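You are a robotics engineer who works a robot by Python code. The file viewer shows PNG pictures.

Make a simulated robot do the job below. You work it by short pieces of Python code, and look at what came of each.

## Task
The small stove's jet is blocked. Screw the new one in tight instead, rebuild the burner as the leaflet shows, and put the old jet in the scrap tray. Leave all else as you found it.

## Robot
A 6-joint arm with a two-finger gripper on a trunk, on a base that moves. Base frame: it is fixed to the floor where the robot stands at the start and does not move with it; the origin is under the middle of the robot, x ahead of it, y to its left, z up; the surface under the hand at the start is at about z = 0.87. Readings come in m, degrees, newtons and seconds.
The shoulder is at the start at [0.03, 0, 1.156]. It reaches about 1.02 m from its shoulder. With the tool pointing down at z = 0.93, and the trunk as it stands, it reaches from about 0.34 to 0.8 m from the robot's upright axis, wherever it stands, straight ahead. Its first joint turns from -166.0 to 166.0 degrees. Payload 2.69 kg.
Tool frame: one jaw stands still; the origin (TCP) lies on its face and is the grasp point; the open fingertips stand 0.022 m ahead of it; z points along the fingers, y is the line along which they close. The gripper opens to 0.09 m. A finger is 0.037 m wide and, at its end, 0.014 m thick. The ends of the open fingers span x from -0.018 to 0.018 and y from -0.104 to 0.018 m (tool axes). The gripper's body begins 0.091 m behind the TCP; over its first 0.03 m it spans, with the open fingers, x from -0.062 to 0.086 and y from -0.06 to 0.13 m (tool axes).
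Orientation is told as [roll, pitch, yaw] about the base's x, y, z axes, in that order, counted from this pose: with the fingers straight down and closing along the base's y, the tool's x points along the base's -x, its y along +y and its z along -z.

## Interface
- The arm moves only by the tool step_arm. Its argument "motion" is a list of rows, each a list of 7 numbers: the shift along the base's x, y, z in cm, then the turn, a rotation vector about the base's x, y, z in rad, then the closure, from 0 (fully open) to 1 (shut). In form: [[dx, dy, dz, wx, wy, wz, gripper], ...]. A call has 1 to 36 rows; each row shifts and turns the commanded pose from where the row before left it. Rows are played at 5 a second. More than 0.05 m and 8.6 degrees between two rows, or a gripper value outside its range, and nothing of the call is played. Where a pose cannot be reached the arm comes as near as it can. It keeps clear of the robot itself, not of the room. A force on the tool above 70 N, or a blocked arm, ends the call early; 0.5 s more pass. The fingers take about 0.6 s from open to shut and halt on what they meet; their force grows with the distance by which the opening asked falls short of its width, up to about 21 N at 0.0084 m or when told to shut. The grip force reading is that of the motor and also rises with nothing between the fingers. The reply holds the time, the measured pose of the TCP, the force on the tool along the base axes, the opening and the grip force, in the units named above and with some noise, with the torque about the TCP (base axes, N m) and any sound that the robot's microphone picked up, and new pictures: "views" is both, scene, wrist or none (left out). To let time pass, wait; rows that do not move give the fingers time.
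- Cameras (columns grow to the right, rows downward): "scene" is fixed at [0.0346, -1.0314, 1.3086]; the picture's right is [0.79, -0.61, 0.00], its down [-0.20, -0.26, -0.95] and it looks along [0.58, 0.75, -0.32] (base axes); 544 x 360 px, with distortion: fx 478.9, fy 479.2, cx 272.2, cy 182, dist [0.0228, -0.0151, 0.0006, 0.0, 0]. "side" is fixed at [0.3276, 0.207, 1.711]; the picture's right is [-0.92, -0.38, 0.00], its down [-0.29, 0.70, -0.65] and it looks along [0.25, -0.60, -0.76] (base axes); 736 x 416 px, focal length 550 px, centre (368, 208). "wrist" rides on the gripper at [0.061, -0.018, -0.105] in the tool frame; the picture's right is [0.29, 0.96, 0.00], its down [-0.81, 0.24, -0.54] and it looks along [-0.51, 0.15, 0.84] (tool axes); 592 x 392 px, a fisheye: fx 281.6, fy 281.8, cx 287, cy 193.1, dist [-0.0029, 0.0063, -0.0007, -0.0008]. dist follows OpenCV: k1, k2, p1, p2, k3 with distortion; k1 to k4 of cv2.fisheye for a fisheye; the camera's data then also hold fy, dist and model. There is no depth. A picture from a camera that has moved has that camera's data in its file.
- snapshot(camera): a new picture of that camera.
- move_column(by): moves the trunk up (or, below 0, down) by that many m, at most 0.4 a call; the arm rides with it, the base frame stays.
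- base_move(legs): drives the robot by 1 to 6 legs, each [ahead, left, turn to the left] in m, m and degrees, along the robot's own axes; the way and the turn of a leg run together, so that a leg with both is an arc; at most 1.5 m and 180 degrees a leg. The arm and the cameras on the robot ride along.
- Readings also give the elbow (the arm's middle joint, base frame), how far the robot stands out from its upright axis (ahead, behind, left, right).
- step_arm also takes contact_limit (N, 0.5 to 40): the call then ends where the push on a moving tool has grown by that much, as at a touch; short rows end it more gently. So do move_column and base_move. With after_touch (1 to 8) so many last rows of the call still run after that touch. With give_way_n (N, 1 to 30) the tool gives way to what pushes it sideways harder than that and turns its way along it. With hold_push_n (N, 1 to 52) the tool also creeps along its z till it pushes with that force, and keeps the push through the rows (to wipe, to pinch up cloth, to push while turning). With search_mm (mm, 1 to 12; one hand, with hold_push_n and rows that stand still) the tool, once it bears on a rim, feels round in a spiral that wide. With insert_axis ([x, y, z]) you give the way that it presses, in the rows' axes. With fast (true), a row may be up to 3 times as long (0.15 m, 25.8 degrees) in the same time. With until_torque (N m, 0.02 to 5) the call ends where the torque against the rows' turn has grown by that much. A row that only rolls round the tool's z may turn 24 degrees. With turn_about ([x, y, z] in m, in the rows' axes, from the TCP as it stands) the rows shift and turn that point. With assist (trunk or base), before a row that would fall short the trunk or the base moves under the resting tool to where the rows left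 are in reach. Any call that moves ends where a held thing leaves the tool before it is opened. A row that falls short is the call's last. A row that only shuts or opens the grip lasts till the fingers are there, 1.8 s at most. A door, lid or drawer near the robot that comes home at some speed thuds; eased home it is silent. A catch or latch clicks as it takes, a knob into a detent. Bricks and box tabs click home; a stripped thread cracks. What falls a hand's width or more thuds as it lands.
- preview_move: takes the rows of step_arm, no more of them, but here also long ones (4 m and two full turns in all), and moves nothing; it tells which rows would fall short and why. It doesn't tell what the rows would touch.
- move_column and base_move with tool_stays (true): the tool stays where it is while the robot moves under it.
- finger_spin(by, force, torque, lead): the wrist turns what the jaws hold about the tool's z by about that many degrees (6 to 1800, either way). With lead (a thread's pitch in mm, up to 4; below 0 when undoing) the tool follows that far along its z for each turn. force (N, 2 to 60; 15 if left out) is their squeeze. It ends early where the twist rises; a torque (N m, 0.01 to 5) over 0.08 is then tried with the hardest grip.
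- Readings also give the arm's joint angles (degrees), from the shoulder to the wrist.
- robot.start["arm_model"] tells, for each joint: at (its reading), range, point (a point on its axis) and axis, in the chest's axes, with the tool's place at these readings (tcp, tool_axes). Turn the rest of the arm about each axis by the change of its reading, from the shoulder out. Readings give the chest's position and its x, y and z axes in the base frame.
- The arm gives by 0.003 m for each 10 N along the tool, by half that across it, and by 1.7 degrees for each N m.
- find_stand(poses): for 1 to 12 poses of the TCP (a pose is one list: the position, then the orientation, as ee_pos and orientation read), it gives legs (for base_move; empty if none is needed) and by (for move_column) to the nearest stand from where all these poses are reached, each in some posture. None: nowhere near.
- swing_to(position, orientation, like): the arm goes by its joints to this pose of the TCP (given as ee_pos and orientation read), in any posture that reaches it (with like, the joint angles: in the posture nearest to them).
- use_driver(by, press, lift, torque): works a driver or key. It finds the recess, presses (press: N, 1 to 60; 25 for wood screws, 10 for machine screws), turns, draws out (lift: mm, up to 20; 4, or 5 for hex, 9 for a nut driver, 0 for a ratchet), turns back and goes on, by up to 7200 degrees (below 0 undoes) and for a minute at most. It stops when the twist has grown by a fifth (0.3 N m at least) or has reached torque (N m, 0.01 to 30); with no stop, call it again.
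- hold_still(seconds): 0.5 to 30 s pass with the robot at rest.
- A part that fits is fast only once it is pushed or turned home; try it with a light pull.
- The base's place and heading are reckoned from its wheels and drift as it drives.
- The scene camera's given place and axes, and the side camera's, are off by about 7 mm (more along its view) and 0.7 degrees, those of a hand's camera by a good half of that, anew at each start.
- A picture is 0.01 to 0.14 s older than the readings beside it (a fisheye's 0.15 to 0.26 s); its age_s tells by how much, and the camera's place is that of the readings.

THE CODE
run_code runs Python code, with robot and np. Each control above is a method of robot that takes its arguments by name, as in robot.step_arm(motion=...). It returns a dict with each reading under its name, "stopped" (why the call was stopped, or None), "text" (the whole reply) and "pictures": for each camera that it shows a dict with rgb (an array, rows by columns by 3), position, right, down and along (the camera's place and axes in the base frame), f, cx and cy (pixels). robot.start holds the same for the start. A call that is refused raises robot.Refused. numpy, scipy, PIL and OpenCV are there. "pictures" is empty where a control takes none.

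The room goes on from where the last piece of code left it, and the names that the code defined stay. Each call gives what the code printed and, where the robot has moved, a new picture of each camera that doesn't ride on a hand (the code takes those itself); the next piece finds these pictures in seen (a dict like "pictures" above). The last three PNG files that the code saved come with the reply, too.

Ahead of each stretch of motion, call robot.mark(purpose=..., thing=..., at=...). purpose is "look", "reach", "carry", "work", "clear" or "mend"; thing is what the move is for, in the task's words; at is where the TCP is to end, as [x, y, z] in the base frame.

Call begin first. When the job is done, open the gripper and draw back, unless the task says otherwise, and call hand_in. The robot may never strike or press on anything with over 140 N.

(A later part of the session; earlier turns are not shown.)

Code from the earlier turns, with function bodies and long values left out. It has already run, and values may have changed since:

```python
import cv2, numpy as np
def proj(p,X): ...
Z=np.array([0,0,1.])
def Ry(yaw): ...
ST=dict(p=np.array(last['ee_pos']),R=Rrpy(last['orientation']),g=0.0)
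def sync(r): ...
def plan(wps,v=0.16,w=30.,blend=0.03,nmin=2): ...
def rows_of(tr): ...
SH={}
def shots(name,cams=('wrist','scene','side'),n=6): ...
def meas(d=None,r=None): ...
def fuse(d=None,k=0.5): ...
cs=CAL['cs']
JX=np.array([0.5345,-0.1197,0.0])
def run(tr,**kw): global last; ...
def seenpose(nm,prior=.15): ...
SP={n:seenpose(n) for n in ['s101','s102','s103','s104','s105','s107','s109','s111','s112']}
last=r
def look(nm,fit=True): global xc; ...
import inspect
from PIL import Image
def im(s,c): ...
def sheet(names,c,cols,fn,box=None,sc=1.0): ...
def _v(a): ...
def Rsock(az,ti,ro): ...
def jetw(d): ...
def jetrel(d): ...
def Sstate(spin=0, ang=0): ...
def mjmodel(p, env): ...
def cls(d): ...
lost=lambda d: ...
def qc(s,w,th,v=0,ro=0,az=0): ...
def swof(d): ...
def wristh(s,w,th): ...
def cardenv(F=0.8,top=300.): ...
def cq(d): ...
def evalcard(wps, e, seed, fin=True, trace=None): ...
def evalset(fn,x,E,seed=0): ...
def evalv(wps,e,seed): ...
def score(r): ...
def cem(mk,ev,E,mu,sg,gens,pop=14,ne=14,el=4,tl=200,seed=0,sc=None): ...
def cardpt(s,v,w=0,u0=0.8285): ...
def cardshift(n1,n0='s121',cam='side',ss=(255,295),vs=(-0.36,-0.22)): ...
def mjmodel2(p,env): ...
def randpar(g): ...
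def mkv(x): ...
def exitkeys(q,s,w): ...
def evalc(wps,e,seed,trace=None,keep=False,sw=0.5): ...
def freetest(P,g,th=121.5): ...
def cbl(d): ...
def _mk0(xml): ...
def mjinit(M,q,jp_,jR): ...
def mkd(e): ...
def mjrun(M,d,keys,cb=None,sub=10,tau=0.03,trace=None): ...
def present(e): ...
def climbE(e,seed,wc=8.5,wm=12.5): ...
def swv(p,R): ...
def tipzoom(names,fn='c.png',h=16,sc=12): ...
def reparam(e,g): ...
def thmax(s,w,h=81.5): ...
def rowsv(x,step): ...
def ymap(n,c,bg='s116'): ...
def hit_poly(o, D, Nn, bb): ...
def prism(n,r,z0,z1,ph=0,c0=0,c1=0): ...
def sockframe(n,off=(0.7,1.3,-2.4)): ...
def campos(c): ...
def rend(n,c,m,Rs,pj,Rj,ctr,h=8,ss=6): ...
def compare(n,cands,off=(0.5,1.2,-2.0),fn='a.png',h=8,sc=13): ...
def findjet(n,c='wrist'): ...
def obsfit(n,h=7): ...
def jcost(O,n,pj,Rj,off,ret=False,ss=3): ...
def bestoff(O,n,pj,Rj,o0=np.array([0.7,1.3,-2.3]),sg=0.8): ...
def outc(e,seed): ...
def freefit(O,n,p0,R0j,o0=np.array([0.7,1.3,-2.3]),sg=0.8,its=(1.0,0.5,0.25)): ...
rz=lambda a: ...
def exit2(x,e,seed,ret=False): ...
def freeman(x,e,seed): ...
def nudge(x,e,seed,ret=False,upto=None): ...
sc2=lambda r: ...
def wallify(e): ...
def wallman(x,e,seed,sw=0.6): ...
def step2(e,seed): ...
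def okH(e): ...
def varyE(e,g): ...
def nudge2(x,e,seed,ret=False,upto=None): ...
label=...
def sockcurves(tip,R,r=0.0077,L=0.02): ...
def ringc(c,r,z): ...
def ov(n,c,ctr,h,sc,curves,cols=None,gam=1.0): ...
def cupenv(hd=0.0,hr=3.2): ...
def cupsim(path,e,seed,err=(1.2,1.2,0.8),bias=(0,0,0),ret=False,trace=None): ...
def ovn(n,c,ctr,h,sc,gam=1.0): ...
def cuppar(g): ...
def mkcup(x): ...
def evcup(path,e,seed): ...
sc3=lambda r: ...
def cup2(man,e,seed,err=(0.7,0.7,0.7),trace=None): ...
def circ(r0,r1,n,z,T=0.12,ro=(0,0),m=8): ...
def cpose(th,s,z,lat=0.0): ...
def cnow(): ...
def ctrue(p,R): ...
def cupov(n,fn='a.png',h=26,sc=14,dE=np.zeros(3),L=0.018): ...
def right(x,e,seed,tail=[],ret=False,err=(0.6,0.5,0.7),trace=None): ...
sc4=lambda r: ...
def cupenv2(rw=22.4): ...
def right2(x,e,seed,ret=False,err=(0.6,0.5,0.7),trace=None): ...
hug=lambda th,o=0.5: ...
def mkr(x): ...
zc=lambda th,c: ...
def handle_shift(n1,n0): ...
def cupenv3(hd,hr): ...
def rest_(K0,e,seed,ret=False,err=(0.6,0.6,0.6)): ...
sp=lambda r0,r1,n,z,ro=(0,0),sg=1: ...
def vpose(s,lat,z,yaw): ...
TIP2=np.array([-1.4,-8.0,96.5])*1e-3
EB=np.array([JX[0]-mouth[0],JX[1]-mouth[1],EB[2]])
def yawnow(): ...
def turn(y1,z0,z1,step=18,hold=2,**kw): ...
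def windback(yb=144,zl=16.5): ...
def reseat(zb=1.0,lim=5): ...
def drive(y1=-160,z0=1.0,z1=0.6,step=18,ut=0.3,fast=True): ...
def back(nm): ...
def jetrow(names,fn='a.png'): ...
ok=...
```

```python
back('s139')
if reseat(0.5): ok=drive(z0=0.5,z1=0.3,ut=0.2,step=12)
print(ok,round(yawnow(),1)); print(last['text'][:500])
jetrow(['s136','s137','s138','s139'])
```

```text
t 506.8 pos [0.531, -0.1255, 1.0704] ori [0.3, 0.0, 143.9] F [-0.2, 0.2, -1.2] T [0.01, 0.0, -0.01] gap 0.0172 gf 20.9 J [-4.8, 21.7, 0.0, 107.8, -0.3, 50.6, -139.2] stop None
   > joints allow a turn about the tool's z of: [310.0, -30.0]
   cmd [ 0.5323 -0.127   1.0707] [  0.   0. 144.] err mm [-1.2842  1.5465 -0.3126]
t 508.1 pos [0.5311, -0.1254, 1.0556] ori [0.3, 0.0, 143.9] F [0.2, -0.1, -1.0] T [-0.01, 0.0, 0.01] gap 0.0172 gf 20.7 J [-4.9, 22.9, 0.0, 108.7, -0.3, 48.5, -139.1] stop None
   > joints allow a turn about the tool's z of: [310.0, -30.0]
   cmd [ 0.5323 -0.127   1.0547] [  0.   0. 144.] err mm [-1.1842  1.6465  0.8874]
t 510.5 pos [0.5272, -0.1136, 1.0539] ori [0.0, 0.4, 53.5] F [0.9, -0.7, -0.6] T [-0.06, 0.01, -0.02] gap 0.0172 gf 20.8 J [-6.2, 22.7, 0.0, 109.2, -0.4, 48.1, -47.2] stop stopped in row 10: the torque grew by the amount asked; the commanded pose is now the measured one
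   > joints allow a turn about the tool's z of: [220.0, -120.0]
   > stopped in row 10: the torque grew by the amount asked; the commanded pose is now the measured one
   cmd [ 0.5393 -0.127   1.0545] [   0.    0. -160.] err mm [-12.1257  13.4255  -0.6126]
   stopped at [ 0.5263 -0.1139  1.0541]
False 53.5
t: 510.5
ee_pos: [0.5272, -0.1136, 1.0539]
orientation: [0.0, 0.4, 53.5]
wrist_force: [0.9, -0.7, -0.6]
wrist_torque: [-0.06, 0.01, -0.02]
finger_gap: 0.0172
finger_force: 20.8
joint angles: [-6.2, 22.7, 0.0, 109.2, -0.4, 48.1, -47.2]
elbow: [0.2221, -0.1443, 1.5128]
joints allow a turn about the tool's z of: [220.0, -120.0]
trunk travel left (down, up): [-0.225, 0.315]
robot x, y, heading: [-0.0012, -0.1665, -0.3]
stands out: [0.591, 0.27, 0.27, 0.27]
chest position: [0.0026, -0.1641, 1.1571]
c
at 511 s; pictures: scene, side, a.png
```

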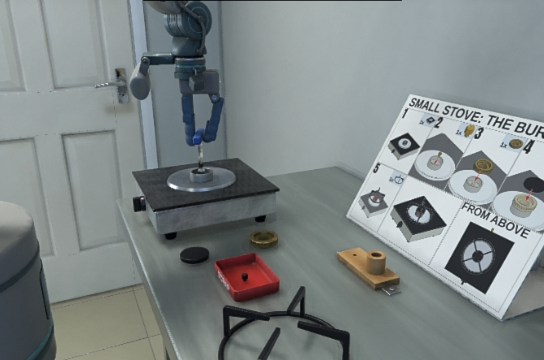

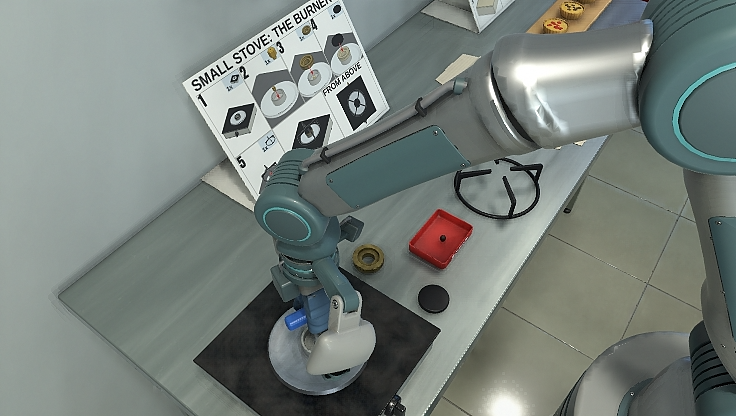

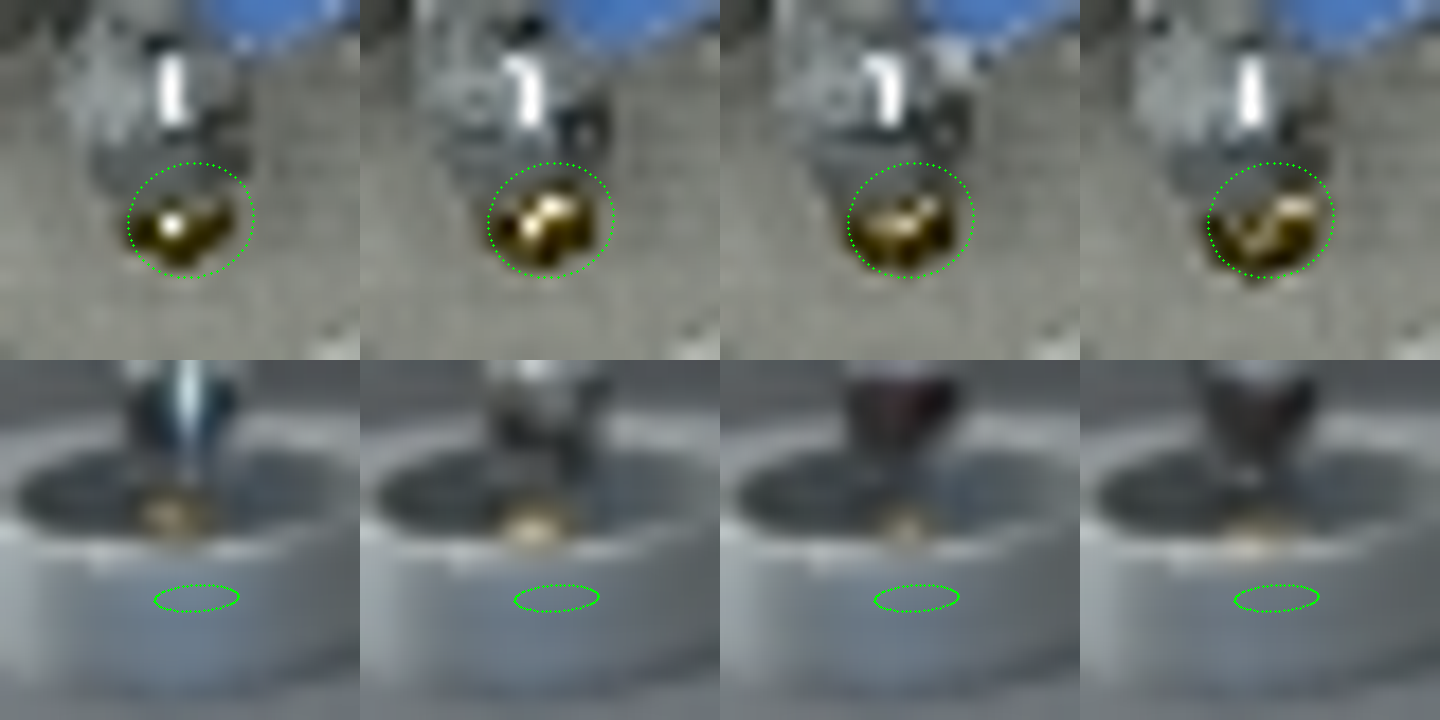

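```python
for n in ('s23','s24','s25'): print(n,SH[n]['r']['text'][:800].replace('\n',' | '),'\n')
LOG=[]
def tight(d,n=1):
    y=yawnow(); R0_=ST['R'].copy(); p0=ST['p'].copy(); m=p0+R0_@TIP2; tr=[]
    for i in range(n):
        R=rz(-d*(i+1)/n)@R0_; tr.append((m-R@TIP2,R,1.0))
    run(tr); LOG.append((yawnow(),last['orientation'][2],last['wrist_torque'][2],last['finger_gap'],last['finger_force']))
robot.mark(purpose='work',thing='new jet',at=[float(x) for x in ST['p']])
for i in range(5):
    tight(4)
    if last['wrist_torque'][2]>0.45 or last['stopped']: break
print(np.round(LOG,4))
```

```text
s23 t: 104.0 | ee_pos: [0.5335, -0.1182, 1.0569] | orientation: [4.6, -0.5, -37.8] | wrist_force: [1.8, 0.5, -0.7] | wrist_torque: [-0.05, -0.06, 0.05] | finger_gap: 0.0173 | finger_force: 20.7 | joint angles: [-4.0, 21.5, 0.0, 110.9, 4.5, 44.1, 38.4] | elbow: [0.2146, -0.1531, 1.5206] | trunk travel left (down, up): [-0.225, 0.315] | robot x, y, heading: [-0.0012, -0.1664, -0.3] | stands out: [0.668, 0.27, 0.27, 0.27] | chest position: [0.0026, -0.1638, 1.1548] | chest axes: [[1.0, -0.0054, -0.0031], [0.0054, 1.0, -0.0003], [0.0031, 0.0003, 1.0]] | turned: -4.0 | stopped: the grip bears no more twist 

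s24 t: 107.4 | ee_pos: [0.5379, -0.111, 1.056] | orientation: [0.3, -0.1, -23.1] | wrist_force: [2.8, 0.7, 2.2] | wrist_torque: [-0.15, -0.05, -0.42] | finger_gap: 0.0173 | finger_force: 21.1 | joint angles: [-6.1, 23.6, 0.0, 107.6, 0.3, 48.5, 28.6] | elbow: [0.227, -0.1447, 1.5114] | joints allow a turn about the tool's z of: [140.0, -200.0] | trunk travel left (down, up): [-0.225, 0.315] | robot x, y, heading: [-0.0012, -0.1664, -0.3] | stands out: [0.656, 0.27, 0.27, 0.27] | chest position: [0.0026, -0.164, 1.1549] | chest axes: [[1.0, -0.0054, -0.003], [0.0054, 1.0, -0.0002], [0.003, 0.0002, 1.0]] 

s25 t: 109.7 | ee_pos: [0.5324, -0.112, 1.0554] | orientation: [0.0, 0.2, 18.0] | wrist_force: [0.7, -0.5, 1.2] | wrist_torque: [-0.1, -0.04, 0.02] | finger_gap: 0.0173 | finger_force: 20.3 | joint angles: [-6.4, 23.1, 0.0, 108.4, -0.1, 48.4, -11.9] | elbow: [0.2218, -0.1416, 1.5142] | joints allow a turn about the tool's z of: [180.0, -160.0] | trunk travel left (down, up): [-0.225, 0.315] | robot x, y, heading: [-0.0012, -0.1664, -0.3] | stands out: [0.585, 0.27, 0.27, 0.27] | chest position: [0.0026, -0.164, 1.1549] | chest axes: [[1.0, -0.0054, -0.003], [0.0054, 1.0, -0.0001], [0.003, 0.0001, 1.0]] 

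t 511.1 pos [0.5271, -0.1136, 1.0537] ori [0.0, 0.0, 49.2] F [0.9, -0.1, -0.2] T [-0.01, -0.03, -0.01] gap 0.0172 gf 21.1 J [-6.1, 22.6, 0.0, 109.4, 0.0, 47.8, -43.4] stop None
   > joints allow a turn about the tool's z of: [210.0, -130.0]
   cmd [ 0.5266 -0.1135  1.0541] [ 0.0121  0.4043 49.4614] err mm [ 0.4549 -0.1063 -0.3879]
t 512.4 pos [0.5291, -0.1139, 1.0548] ori [0.2, 0.5, 45.0] F [-1.6, -1.9, -1.1] T [-0.09, 0.16, 0.01] gap 0.0172 gf 20.7 J [-6.2, 23.0, 0.0, 108.7, -0.2, 48.5, -39.0] stop None
   > joints allow a turn about the tool's z of: [210.0, -130.0]
   cmd [ 0.527  -0.1131  1.0541] [ 0.0121  0.4043 45.4614] err mm [ 2.1254 -0.8052  0.7121]
t 512.9 pos [0.5294, -0.1138, 1.0553] ori [0.2, 0.3, 42.0] F [-2.1, -0.8, -1.3] T [-0.17, 0.11, 0.27] gap 0.0172 gf 20.7 J [-6.2, 23.0, 0.0, 108.7, -0.1, 48.5, -36.1] stop None
   > joints allow a turn about the tool's z of: [200.0, -130.0]
   cmd [ 0.5273 -0.1127  1.0541] [ 0.0121  0.4043 41.4614] err mm [ 2.0688 -1.0801  1.2121]
t 513.4 pos [0.5306, -0.1123, 1.0542] ori [0.1, 0.4, 38.5] F [-3.0, -0.4, -1.7] T [-0.08, -0.02, 0.57] gap 0.0172 gf 21.0 J [-6.3, 23.1, 0.0, 108.5, -0.2, 48.6, -32.4] stop None
   > joints allow a turn about the tool's z of: [200.0, -140.0]
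   cmd [ 0.5277 -0.1124  1.0541] [ 0.0121  0.4043 37.4614] err mm [2.887  0.0707 0.1121]
[[49.4614 49.2    -0.01    0.0172 21.1   ]
 [45.4614 45.      0.01    0.0172 20.7   ]
 [41.4614 42.      0.27    0.0172 20.7   ]
 [37.4614 38.5     0.57    0.0172 21.    ]]
at 513 s; pictures: scene, side
```

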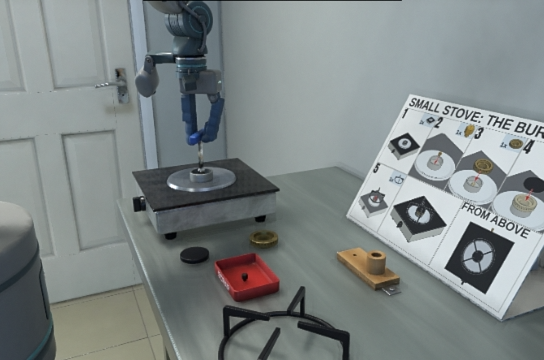

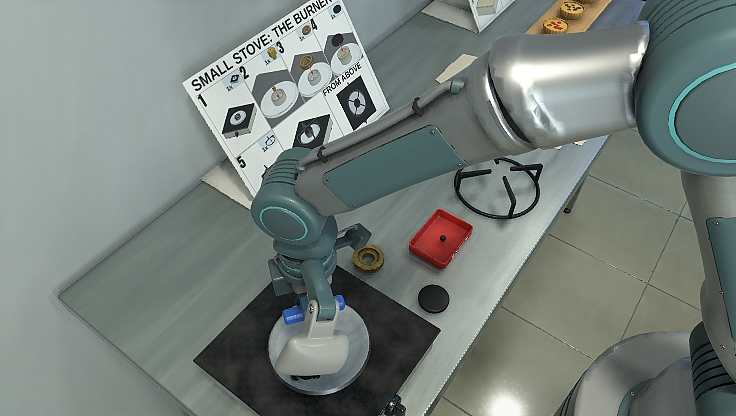

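```python
for i in range(4):
    tight(2.0)
    if last['wrist_torque'][2]>0.8 or last['stopped'] or 'sound' in last['text'] or 'crack' in last['text']: break
    if LOG[-1][2]<LOG[-2][2]-0.08: break
print(np.round(LOG,4)); print(last['text'][:420])
```

```text
t 513.9 pos [0.5305, -0.1123, 1.0542] ori [0.0, 0.2, 36.6] F [-2.3, 1.4, -2.2] T [-0.14, 0.05, 0.6] gap 0.0172 gf 20.6 J [-6.2, 23.0, 0.0, 108.7, -0.1, 48.3, -30.6] stop None
   > joints allow a turn about the tool's z of: [200.0, -140.0]
   cmd [ 0.5279 -0.1122  1.0541] [ 0.0121  0.4043 35.4614] err mm [ 2.5871 -0.0936  0.1121]
t 514.3 pos [0.5306, -0.1118, 1.0545] ori [-0.1, 0.3, 34.9] F [-2.8, 0.7, -2.2] T [-0.09, 0.04, 0.79] gap 0.0176 gf 20.8 J [-6.4, 23.1, 0.0, 108.6, -0.3, 48.5, -28.6] stop None
   > joints allow a turn about the tool's z of: [200.0, -140.0]
   cmd [ 0.5281 -0.112   1.0541] [ 0.0121  0.4043 33.4614] err mm [2.4817 0.2491 0.4121]
t 514.7 pos [0.5305, -0.1114, 1.0546] ori [0.0, 0.3, 33.0] F [-5.2, 2.7, -3.4] T [-0.1, 0.08, 0.84] gap 0.0184 gf 21.0 J [-6.3, 23.0, 0.0, 108.6, -0.2, 48.5, -26.8] stop None
   > joints allow a turn about the tool's z of: [190.0, -140.0]
   cmd [ 0.5283 -0.1119  1.0541] [ 0.0121  0.4043 31.4614] err mm [2.1709 0.4991 0.5121]
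[[49.4614 49.2    -0.01    0.0172 21.1   ]
 [45.4614 45.      0.01    0.0172 20.7   ]
 [41.4614 42.      0.27    0.0172 20.7   ]
 [37.4614 38.5     0.57    0.0172 21.    ]
 [35.4614 36.6     0.6     0.0172 20.6   ]
 [33.4614 34.9     0.79    0.0176 20.8   ]
 [31.4614 33.      0.84    0.0184 21.    ]]
t: 514.7
ee_pos: [0.5305, -0.1114, 1.0546]
orientation: [0.0, 0.3, 33.0]
wrist_force: [-5.2, 2.7, -3.4]
wrist_torque: [-0.1, 0.08, 0.84]
finger_gap: 0.0184
finger_force: 21.0
joint angles: [-6.3, 23.0, 0.0, 108.6, -0.2, 48.5, -26.8]
elbow: [0.224, -0.1428, 1.515]
joints allow a turn about the tool's z of: [190.0, -140.0]
trunk travel left (down, up): [-0.225, 0.315]
robot x, y, heading: [-0.0012, -0.1664, -0.3]
stand
at 515 s; pictures: scene, side
```

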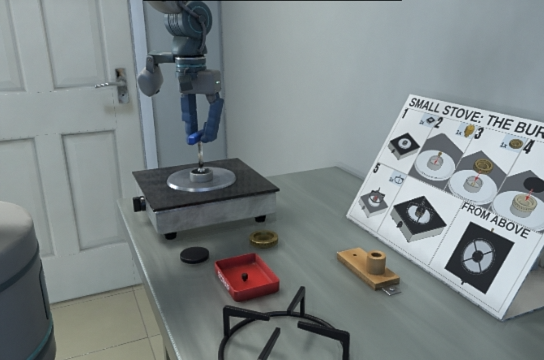

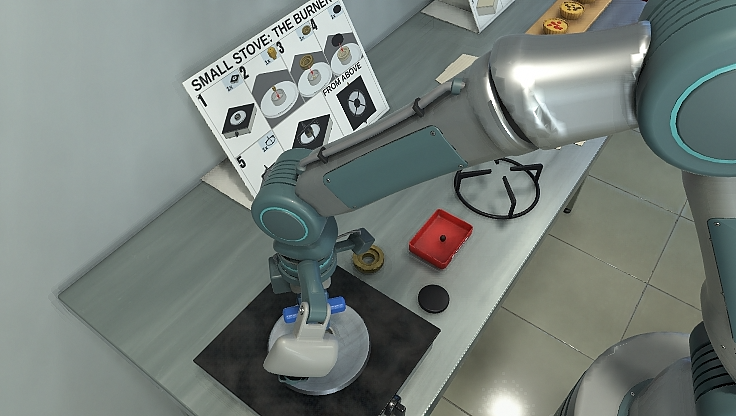

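```python
robot.mark(purpose='clear',thing='new jet',at=[float(x) for x in ST['p']])
tight(-12.5,2); print(last['wrist_torque'],last['finger_gap'])
shots('s140')
TBc=np.array([0.6195,-0.5613,0.916])
Image.fromarray(np.hstack([ov('s140',c,TBc,14,26,[ringc(TBc,0.0085,0.916),ringc(TBc,0.0152,0.916)],['red','lime']) for c in ('side','scene')])).save('a.png')
print(handle_shift('s140','s139'))
```

```text
t 515.7 pos [0.5294, -0.1129, 1.0547] ori [0.1, 0.2, 43.6] F [-0.8, 0.4, -1.3] T [0.01, -0.01, 0.0] gap 0.0172 gf 21.2 J [-6.2, 22.9, 0.0, 108.7, -0.1, 48.4, -37.7] stop None
   > joints allow a turn about the tool's z of: [210.0, -130.0]
   cmd [ 0.5271 -0.113   1.0541] [ 0.0121  0.4043 43.9614] err mm [2.2947 0.0513 0.6121]
[0.01, -0.01, 0.0] 0.0172
(array([ 16.74, -56.74]), -0.74)
at 516 s; pictures: scene, side, a.png
```

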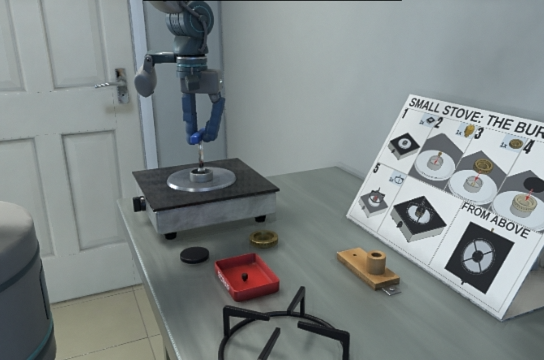

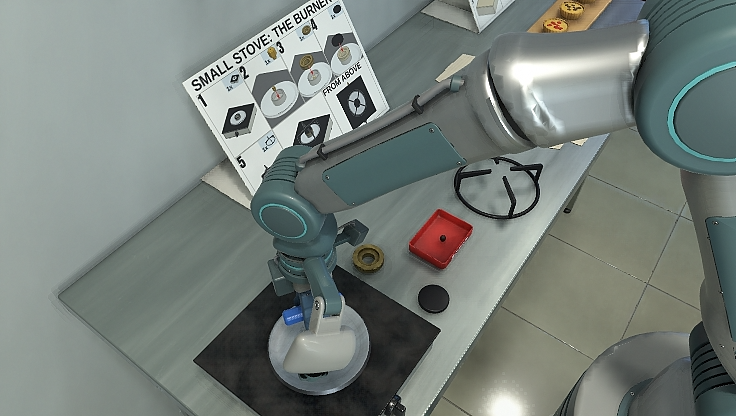

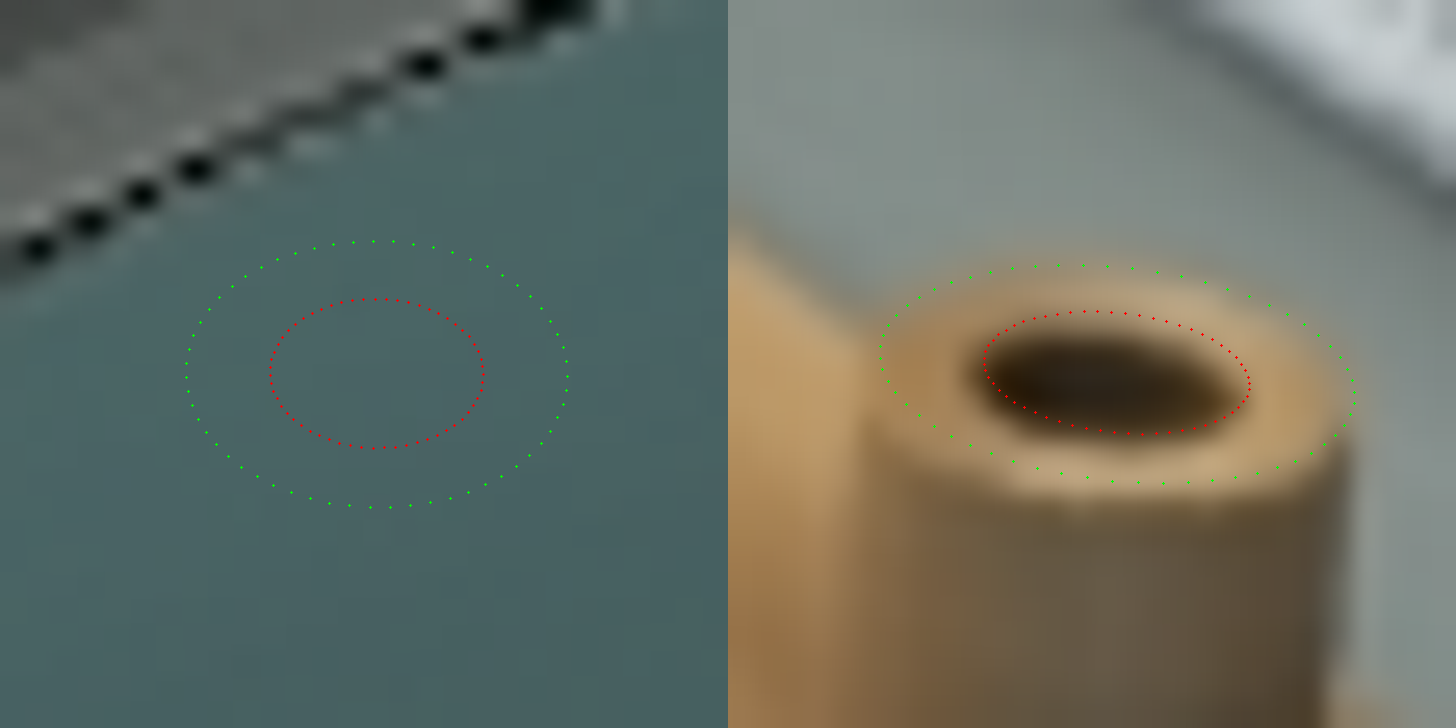

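```python
from scipy.optimize import least_squares
def darkc(n,c,P,h=7):
    px=np.ravel(proj(cs[c],P)); x,y=int(round(px[0])),int(round(px[1])); A=SH[n][c]['rgb'][y-h:y+h+1,x-h:x+h+1].astype(float).mean(2)
    lo,hi=np.percentile(A,5),np.percentile(A,70); w=np.clip((hi-A)/(hi-lo)-0.35,0,0.4); gy,gx=np.mgrid[-h:h+1,-h:h+1]
    lab,k=label(w>0); w=w*(lab==lab[h,h]); return np.array([x+(w*gx).sum()/w.sum(),y+(w*gy).sum()/w.sum()])
o1,o2=darkc('s127','side',TBc,5),darkc('s140','scene',TBc,6)
s_=least_squares(lambda P: np.r_[np.ravel(proj(cs['side'],P))-o1,np.ravel(proj(cs['scene'],P))-o2],TBc); TBv=s_.x; print(np.round(TBv,4),np.round(s_.fun,2))
Image.fromarray(np.hstack([ov(n,c,TBv,14,20,[ringc(TBv,0.0085,TBv[2]),ringc(TBv,0.0152,TBv[2])],['red','lime']) for n,c in (('s127','side'),('s140','scene'))])).save('a.png')
Image.fromarray(np.hstack([im(n,'wrist')[40:280,200:380] for n in ('s97','s139','s140')])).resize((1620,720),Image.LANCZOS).save('b.png')
```

```text
[ 0.6177 -0.5616  0.9157] [ 0.12  0.21  0.15 -0.13]
at 516 s; pictures: a.png, b.png
```

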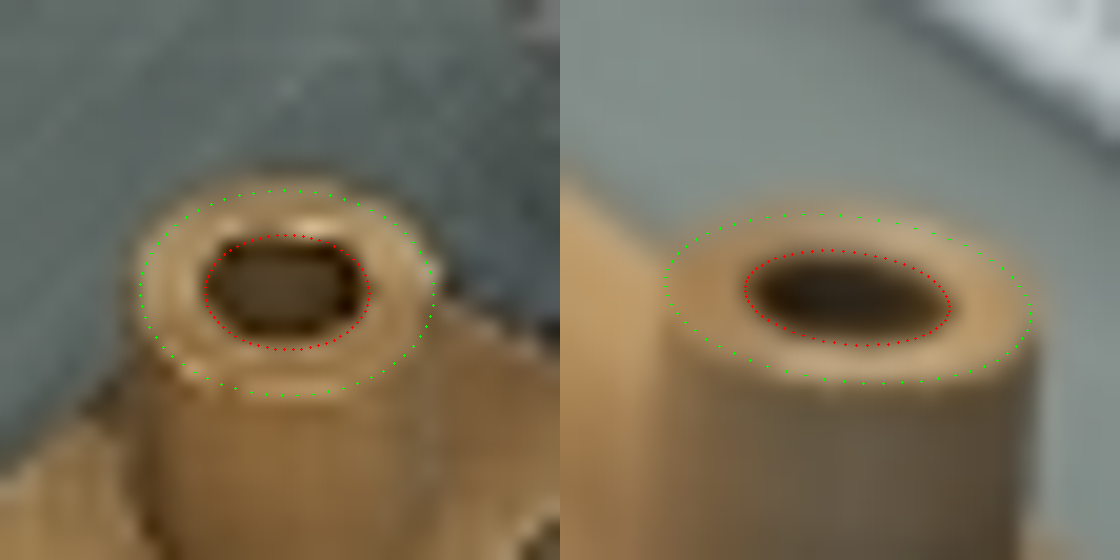

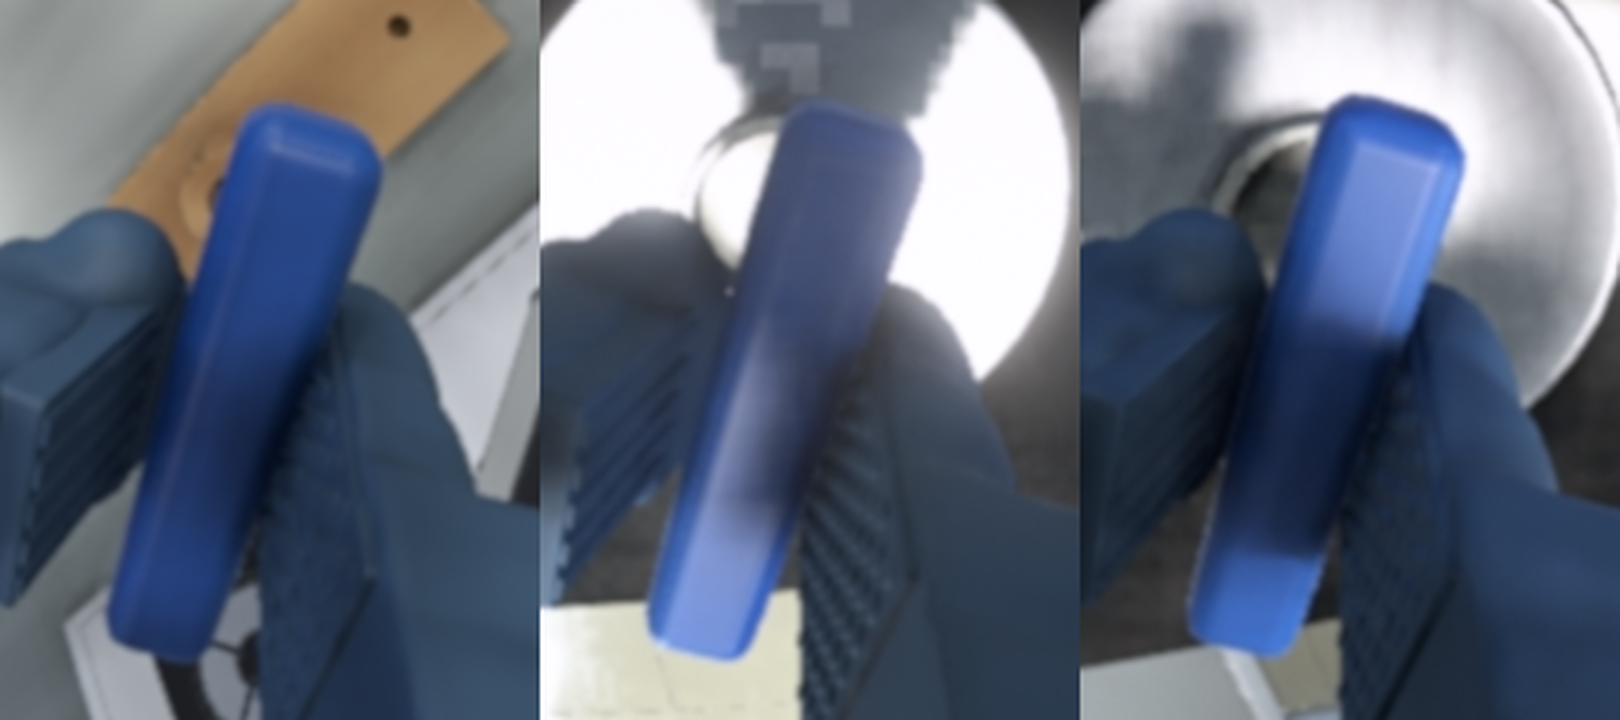

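```python
TIP2[0]+=0.0008
m=ST['p']+ST['R']@TIP2; EB=np.array([JX[0]-0.0003-m[0]+0.0005,JX[1]-m[1]-0.0003,0.0]); print(np.round(EB*1e3,1))
def mp(P,yaw): R=Ry(yaw); return (np.array(P)-EB-R@TIP2,R,1.0)
y0=yawnow()
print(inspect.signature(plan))
wps=[mp([JX[0],JX[1],0.985],y0),mp([JX[0]+0.01,JX[1]-0.04,1.005],y0+4),mp([0.60,-0.47,0.975],73),mp([TBv[0],TBv[1],0.945],77.8),mp([TBv[0],TBv[1],0.921],77.8)]
tr=plan(wps,v=0.17,w=30,blend=0.025)
for t in tr: print(np.round(t[0]+t[1]@TIP2+EB,4),end=' ')
pv=robot.preview_move(motion=rows_of(tr))['text']; print(pv,len(tr))
```

```text
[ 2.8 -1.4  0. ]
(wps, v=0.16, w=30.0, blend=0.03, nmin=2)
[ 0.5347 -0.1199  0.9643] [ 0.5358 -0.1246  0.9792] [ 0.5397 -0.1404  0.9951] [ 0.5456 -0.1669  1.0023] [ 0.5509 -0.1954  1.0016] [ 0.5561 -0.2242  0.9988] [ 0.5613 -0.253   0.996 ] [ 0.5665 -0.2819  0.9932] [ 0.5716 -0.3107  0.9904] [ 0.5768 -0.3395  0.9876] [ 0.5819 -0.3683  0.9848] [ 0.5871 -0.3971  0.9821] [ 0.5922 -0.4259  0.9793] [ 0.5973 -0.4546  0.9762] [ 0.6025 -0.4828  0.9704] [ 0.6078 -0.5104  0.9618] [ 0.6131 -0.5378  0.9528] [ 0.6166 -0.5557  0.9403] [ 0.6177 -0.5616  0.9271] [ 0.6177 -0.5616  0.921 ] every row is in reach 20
at 516 s; pictures: scene, side
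```

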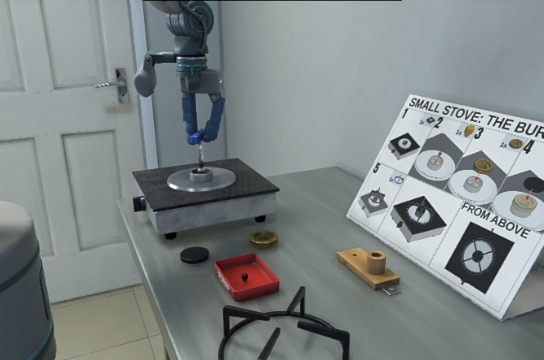

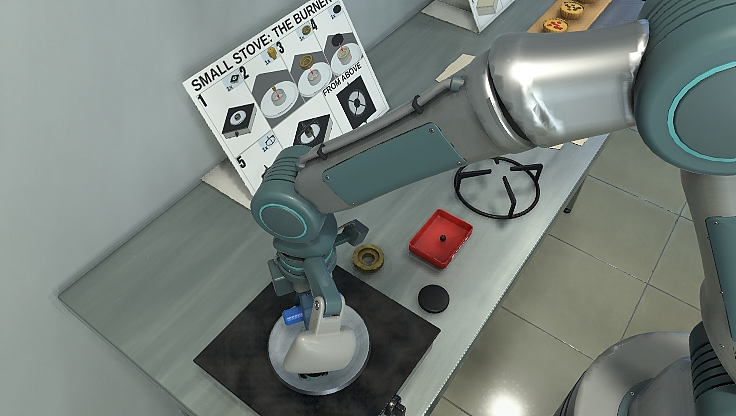

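```python
wps=[mp([JX[0],JX[1],1.0],y0),mp([JX[0]+0.012,JX[1]-0.05,1.012],y0+4),mp([0.60,-0.47,0.98],73),mp([TBv[0],TBv[1],0.95],77.8),mp([TBv[0],TBv[1],0.921],77.8)]
tr=plan(wps,v=0.16,w=30,blend=0.018)
for t in tr[:4]+tr[-4:]: print(np.round(t[0]+t[1]@TIP2+EB,4),end=' ')
robot.mark(purpose='carry',thing='nut driver',at=[float(x) for x in tr[-1][0]])
run(tr); shots('s141')
def tubeov(n):
    p,R=SH[n]['cmd'][:2]; tip=p+EB+R@TIP2; ctr=TBv+Z*0.008
    Image.fromarray(np.hstack([ov(n,c,ctr,18,20,sockcurves(tip,R,L=0.0165)+[ringc(TBv,0.0083,TBv[2])],['red']*3+['lime']) for c in ('side','scene')])).save('a.png')
    Image.fromarray(np.hstack([ov(n,c,ctr,18,20,[]) for c in ('side','scene')])).save('b.png')
tubeov('s141'); SP['s141']=seenpose('s141'); jetrow(['s22','s139','s141'],'c.png')
```

```text
[ 0.5347 -0.12    0.9633] [ 0.5346 -0.1198  0.9791] [ 0.5359 -0.1256  0.9976] [ 0.5412 -0.1476  1.0067] [ 0.615  -0.5479  0.9541] [ 0.6174 -0.5601  0.9403] [ 0.6177 -0.5616  0.9262] [ 0.6177 -0.5616  0.921 ] t 521.1 pos [0.6105, -0.5585, 1.0176] ori [0.0, -0.1, 77.3] F [0.4, 0.5, -1.0] T [0.04, -0.04, 0.02] gap 0.0172 gf 20.9 J [34.1, 51.1, 0.0, 63.5, 0.2, 65.1, -111.8] stop None
   > joints allow a turn about the tool's z of: [280.0, -60.0]
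   cmd [ 0.6076 -0.5589  1.0175] [ 0.   0.  77.8] err mm [2.8805 0.3722 0.1   ]
s141 n [18, 23] seen-cmd uvz [ 3.6 -4.2  1.1] rms 0.22
at 521 s; pictures: scene, side, a.png, b.png, c.png
```

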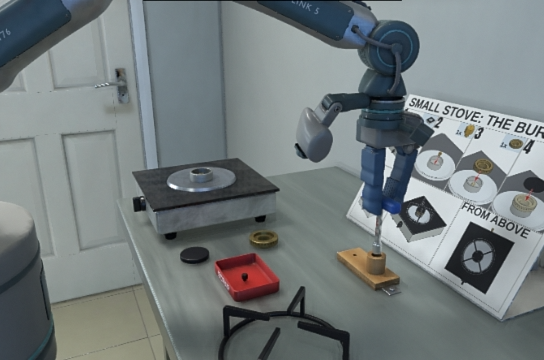

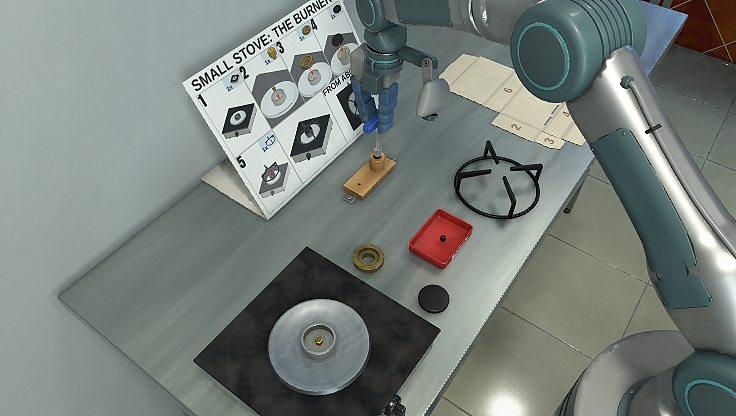

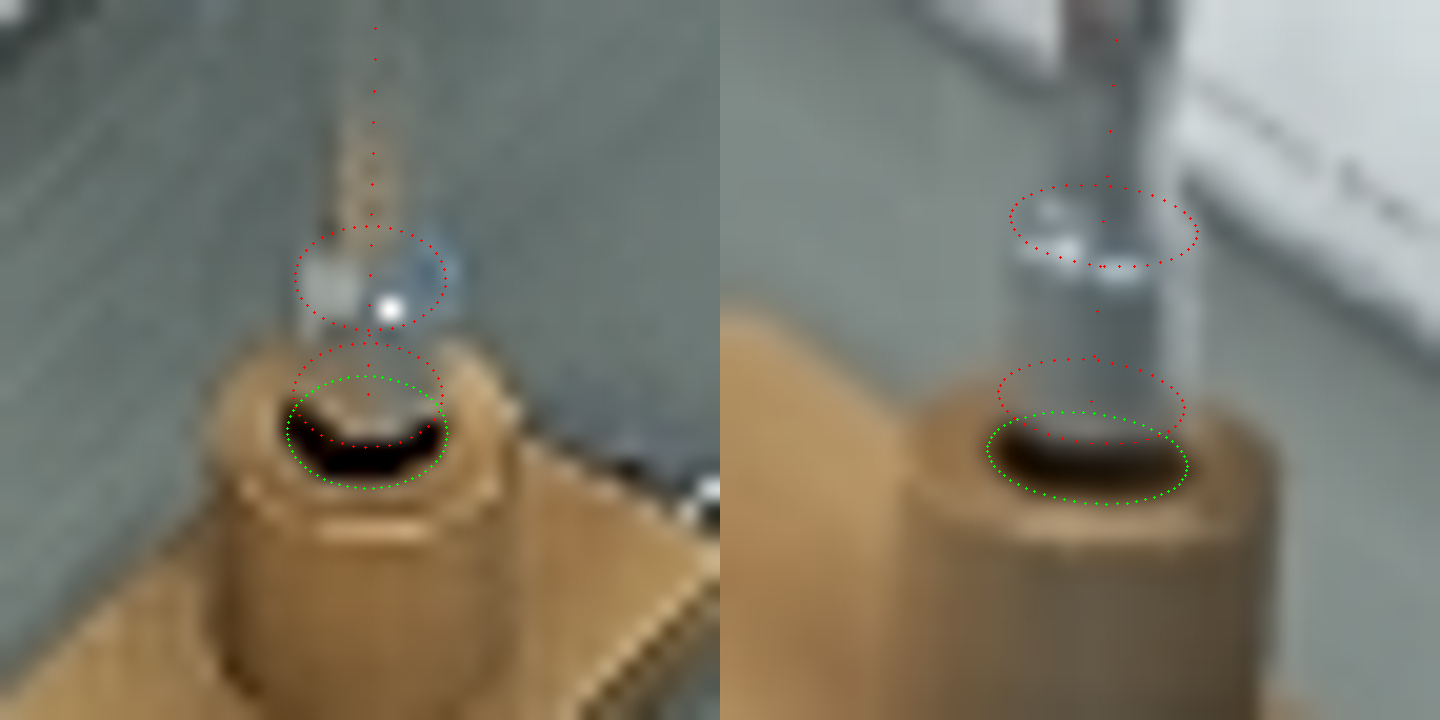

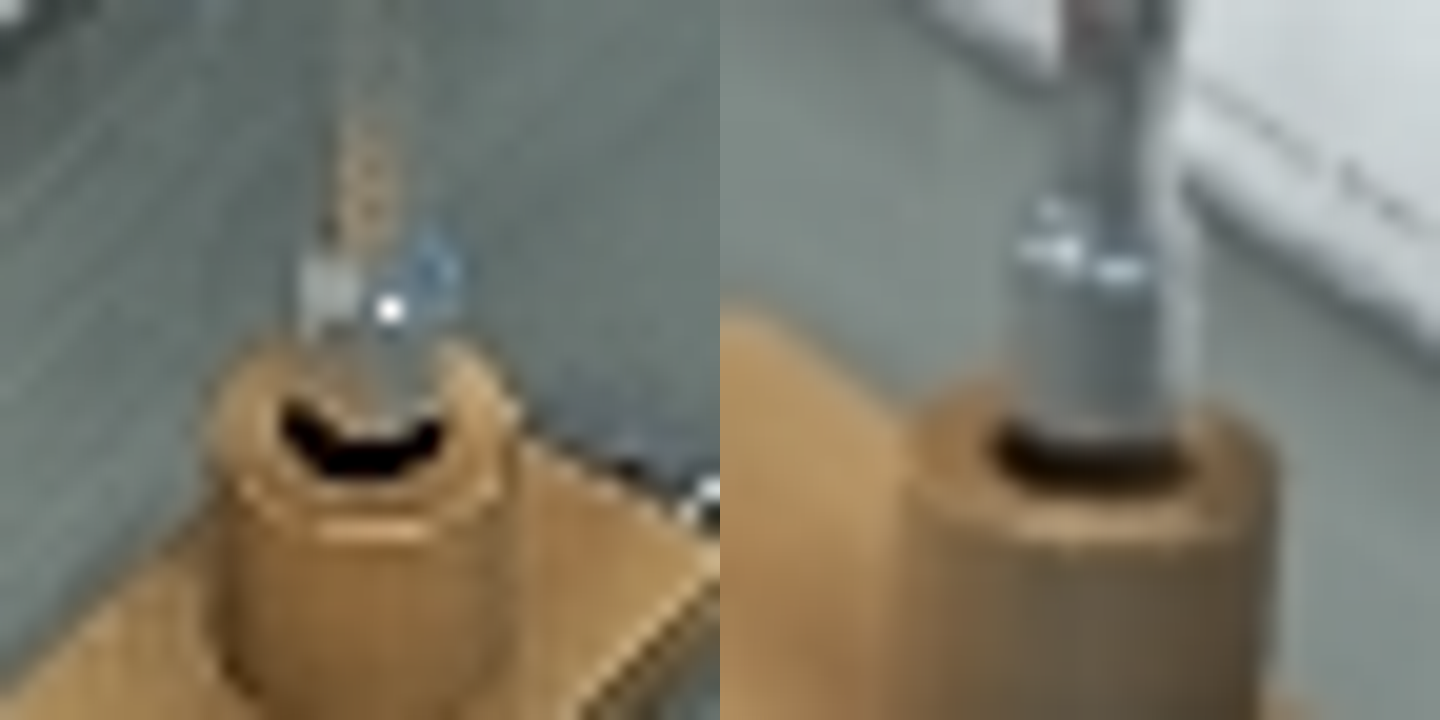

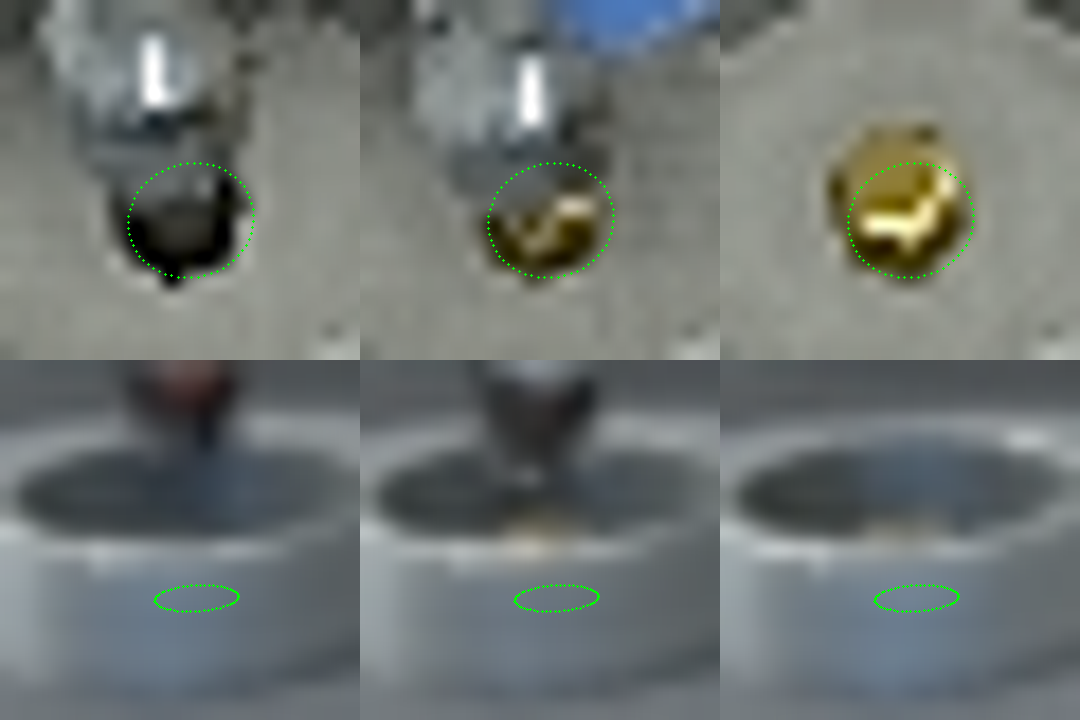

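```python
EB[:2]+=np.array([-0.8,-1.2])*1e-3
tr=[mp([TBv[0],TBv[1],z],77.8) for z in (0.919,0.915,0.910,0.905,0.900,0.895,0.890,0.886,0.884)]
robot.mark(purpose='carry',thing='nut driver',at=[float(x) for x in tr[-1][0]])
run(tr,contact_limit=4.5); shots('s142'); tubeov('s142')
```

```text
t 522.4 pos [0.6101, -0.5579, 1.0114] ori [0.0, 0.0, 77.3] F [-0.1, 0.5, -1.2] T [-0.03, -0.01, 0.0] gap 0.0172 gf 20.9 J [33.9, 51.4, 0.0, 63.8, 0.2, 64.5, -111.6] stop stopped in row 4: the force on the tool changed by as much as was asked; the commanded pose now lies on the row's line, as far along as the tool got
   > joints allow a turn about the tool's z of: [280.0, -60.0]
   > stopped in row 4: the force on the tool changed by as much as was asked; the commanded pose now lies on the row's line, as far along as the tool got
   cmd [ 0.6084 -0.5577  0.9805] [ 0.   0.  77.8] err mm [ 1.6805 -0.2278 30.9   ]
   stopped at [ 0.6077 -0.5587  1.0127]
at 522 s; pictures: scene, side, a.png, b.png
```

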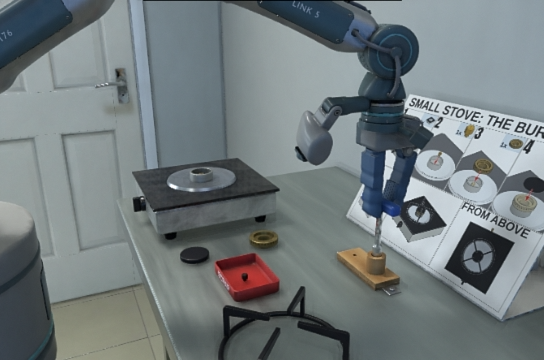

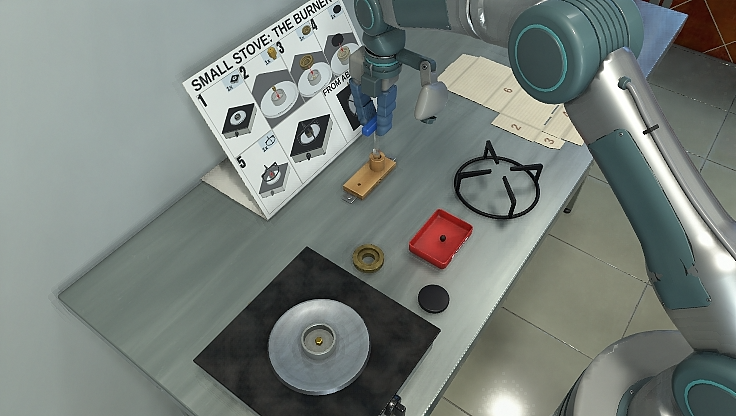

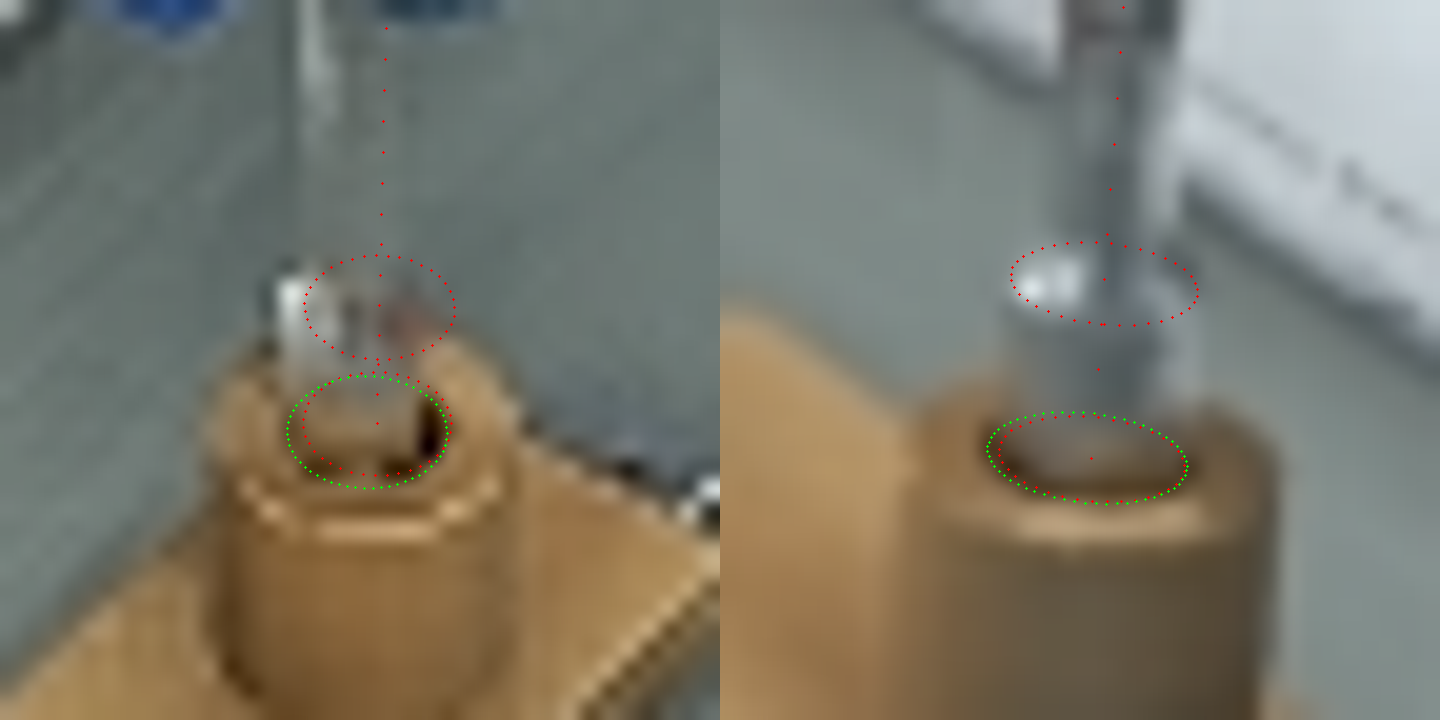

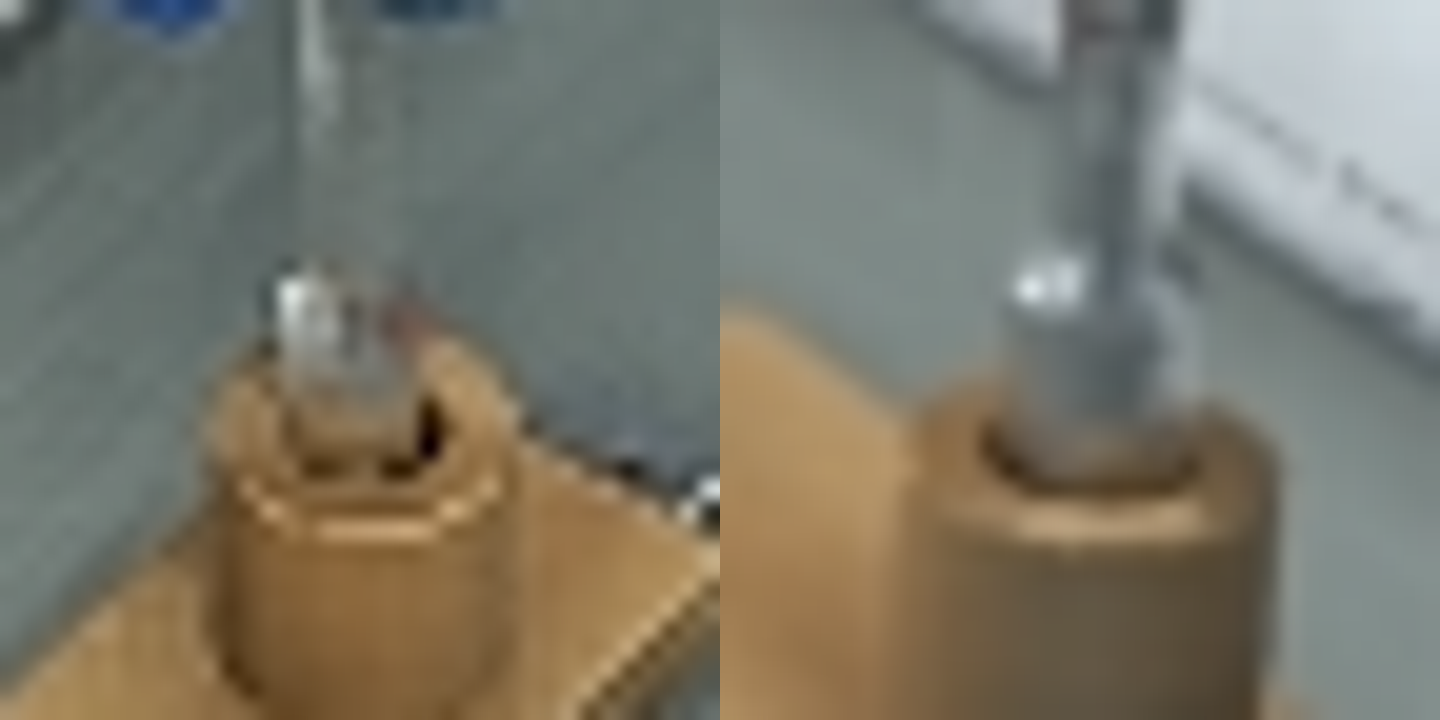

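```python
robot.mark(purpose='carry',thing='nut driver',at=[0.609,-0.558,0.983])
last=robot.step_arm(motion=[[0]*6+[1.0]]*3,hold_push_n=6,search_mm=3); print(last['text'][:900])
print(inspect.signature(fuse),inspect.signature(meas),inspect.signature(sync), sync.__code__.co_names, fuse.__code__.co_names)
```

```text
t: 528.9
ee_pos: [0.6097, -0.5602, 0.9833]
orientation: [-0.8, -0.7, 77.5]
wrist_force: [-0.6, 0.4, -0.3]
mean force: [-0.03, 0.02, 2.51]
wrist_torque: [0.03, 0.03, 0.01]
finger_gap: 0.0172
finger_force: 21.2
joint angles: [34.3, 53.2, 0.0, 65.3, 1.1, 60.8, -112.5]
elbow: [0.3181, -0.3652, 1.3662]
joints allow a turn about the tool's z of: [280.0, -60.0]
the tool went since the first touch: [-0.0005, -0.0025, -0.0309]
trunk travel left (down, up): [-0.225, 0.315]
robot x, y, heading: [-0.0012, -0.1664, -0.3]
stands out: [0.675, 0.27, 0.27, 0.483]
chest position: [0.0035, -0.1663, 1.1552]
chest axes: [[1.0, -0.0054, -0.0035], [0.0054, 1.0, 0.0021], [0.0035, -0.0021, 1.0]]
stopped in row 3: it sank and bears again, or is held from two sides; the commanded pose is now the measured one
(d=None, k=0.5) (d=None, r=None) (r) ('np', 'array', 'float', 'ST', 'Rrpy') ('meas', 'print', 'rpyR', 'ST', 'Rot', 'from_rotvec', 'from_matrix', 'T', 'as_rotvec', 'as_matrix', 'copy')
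at 529 s; pictures: scene, side
```

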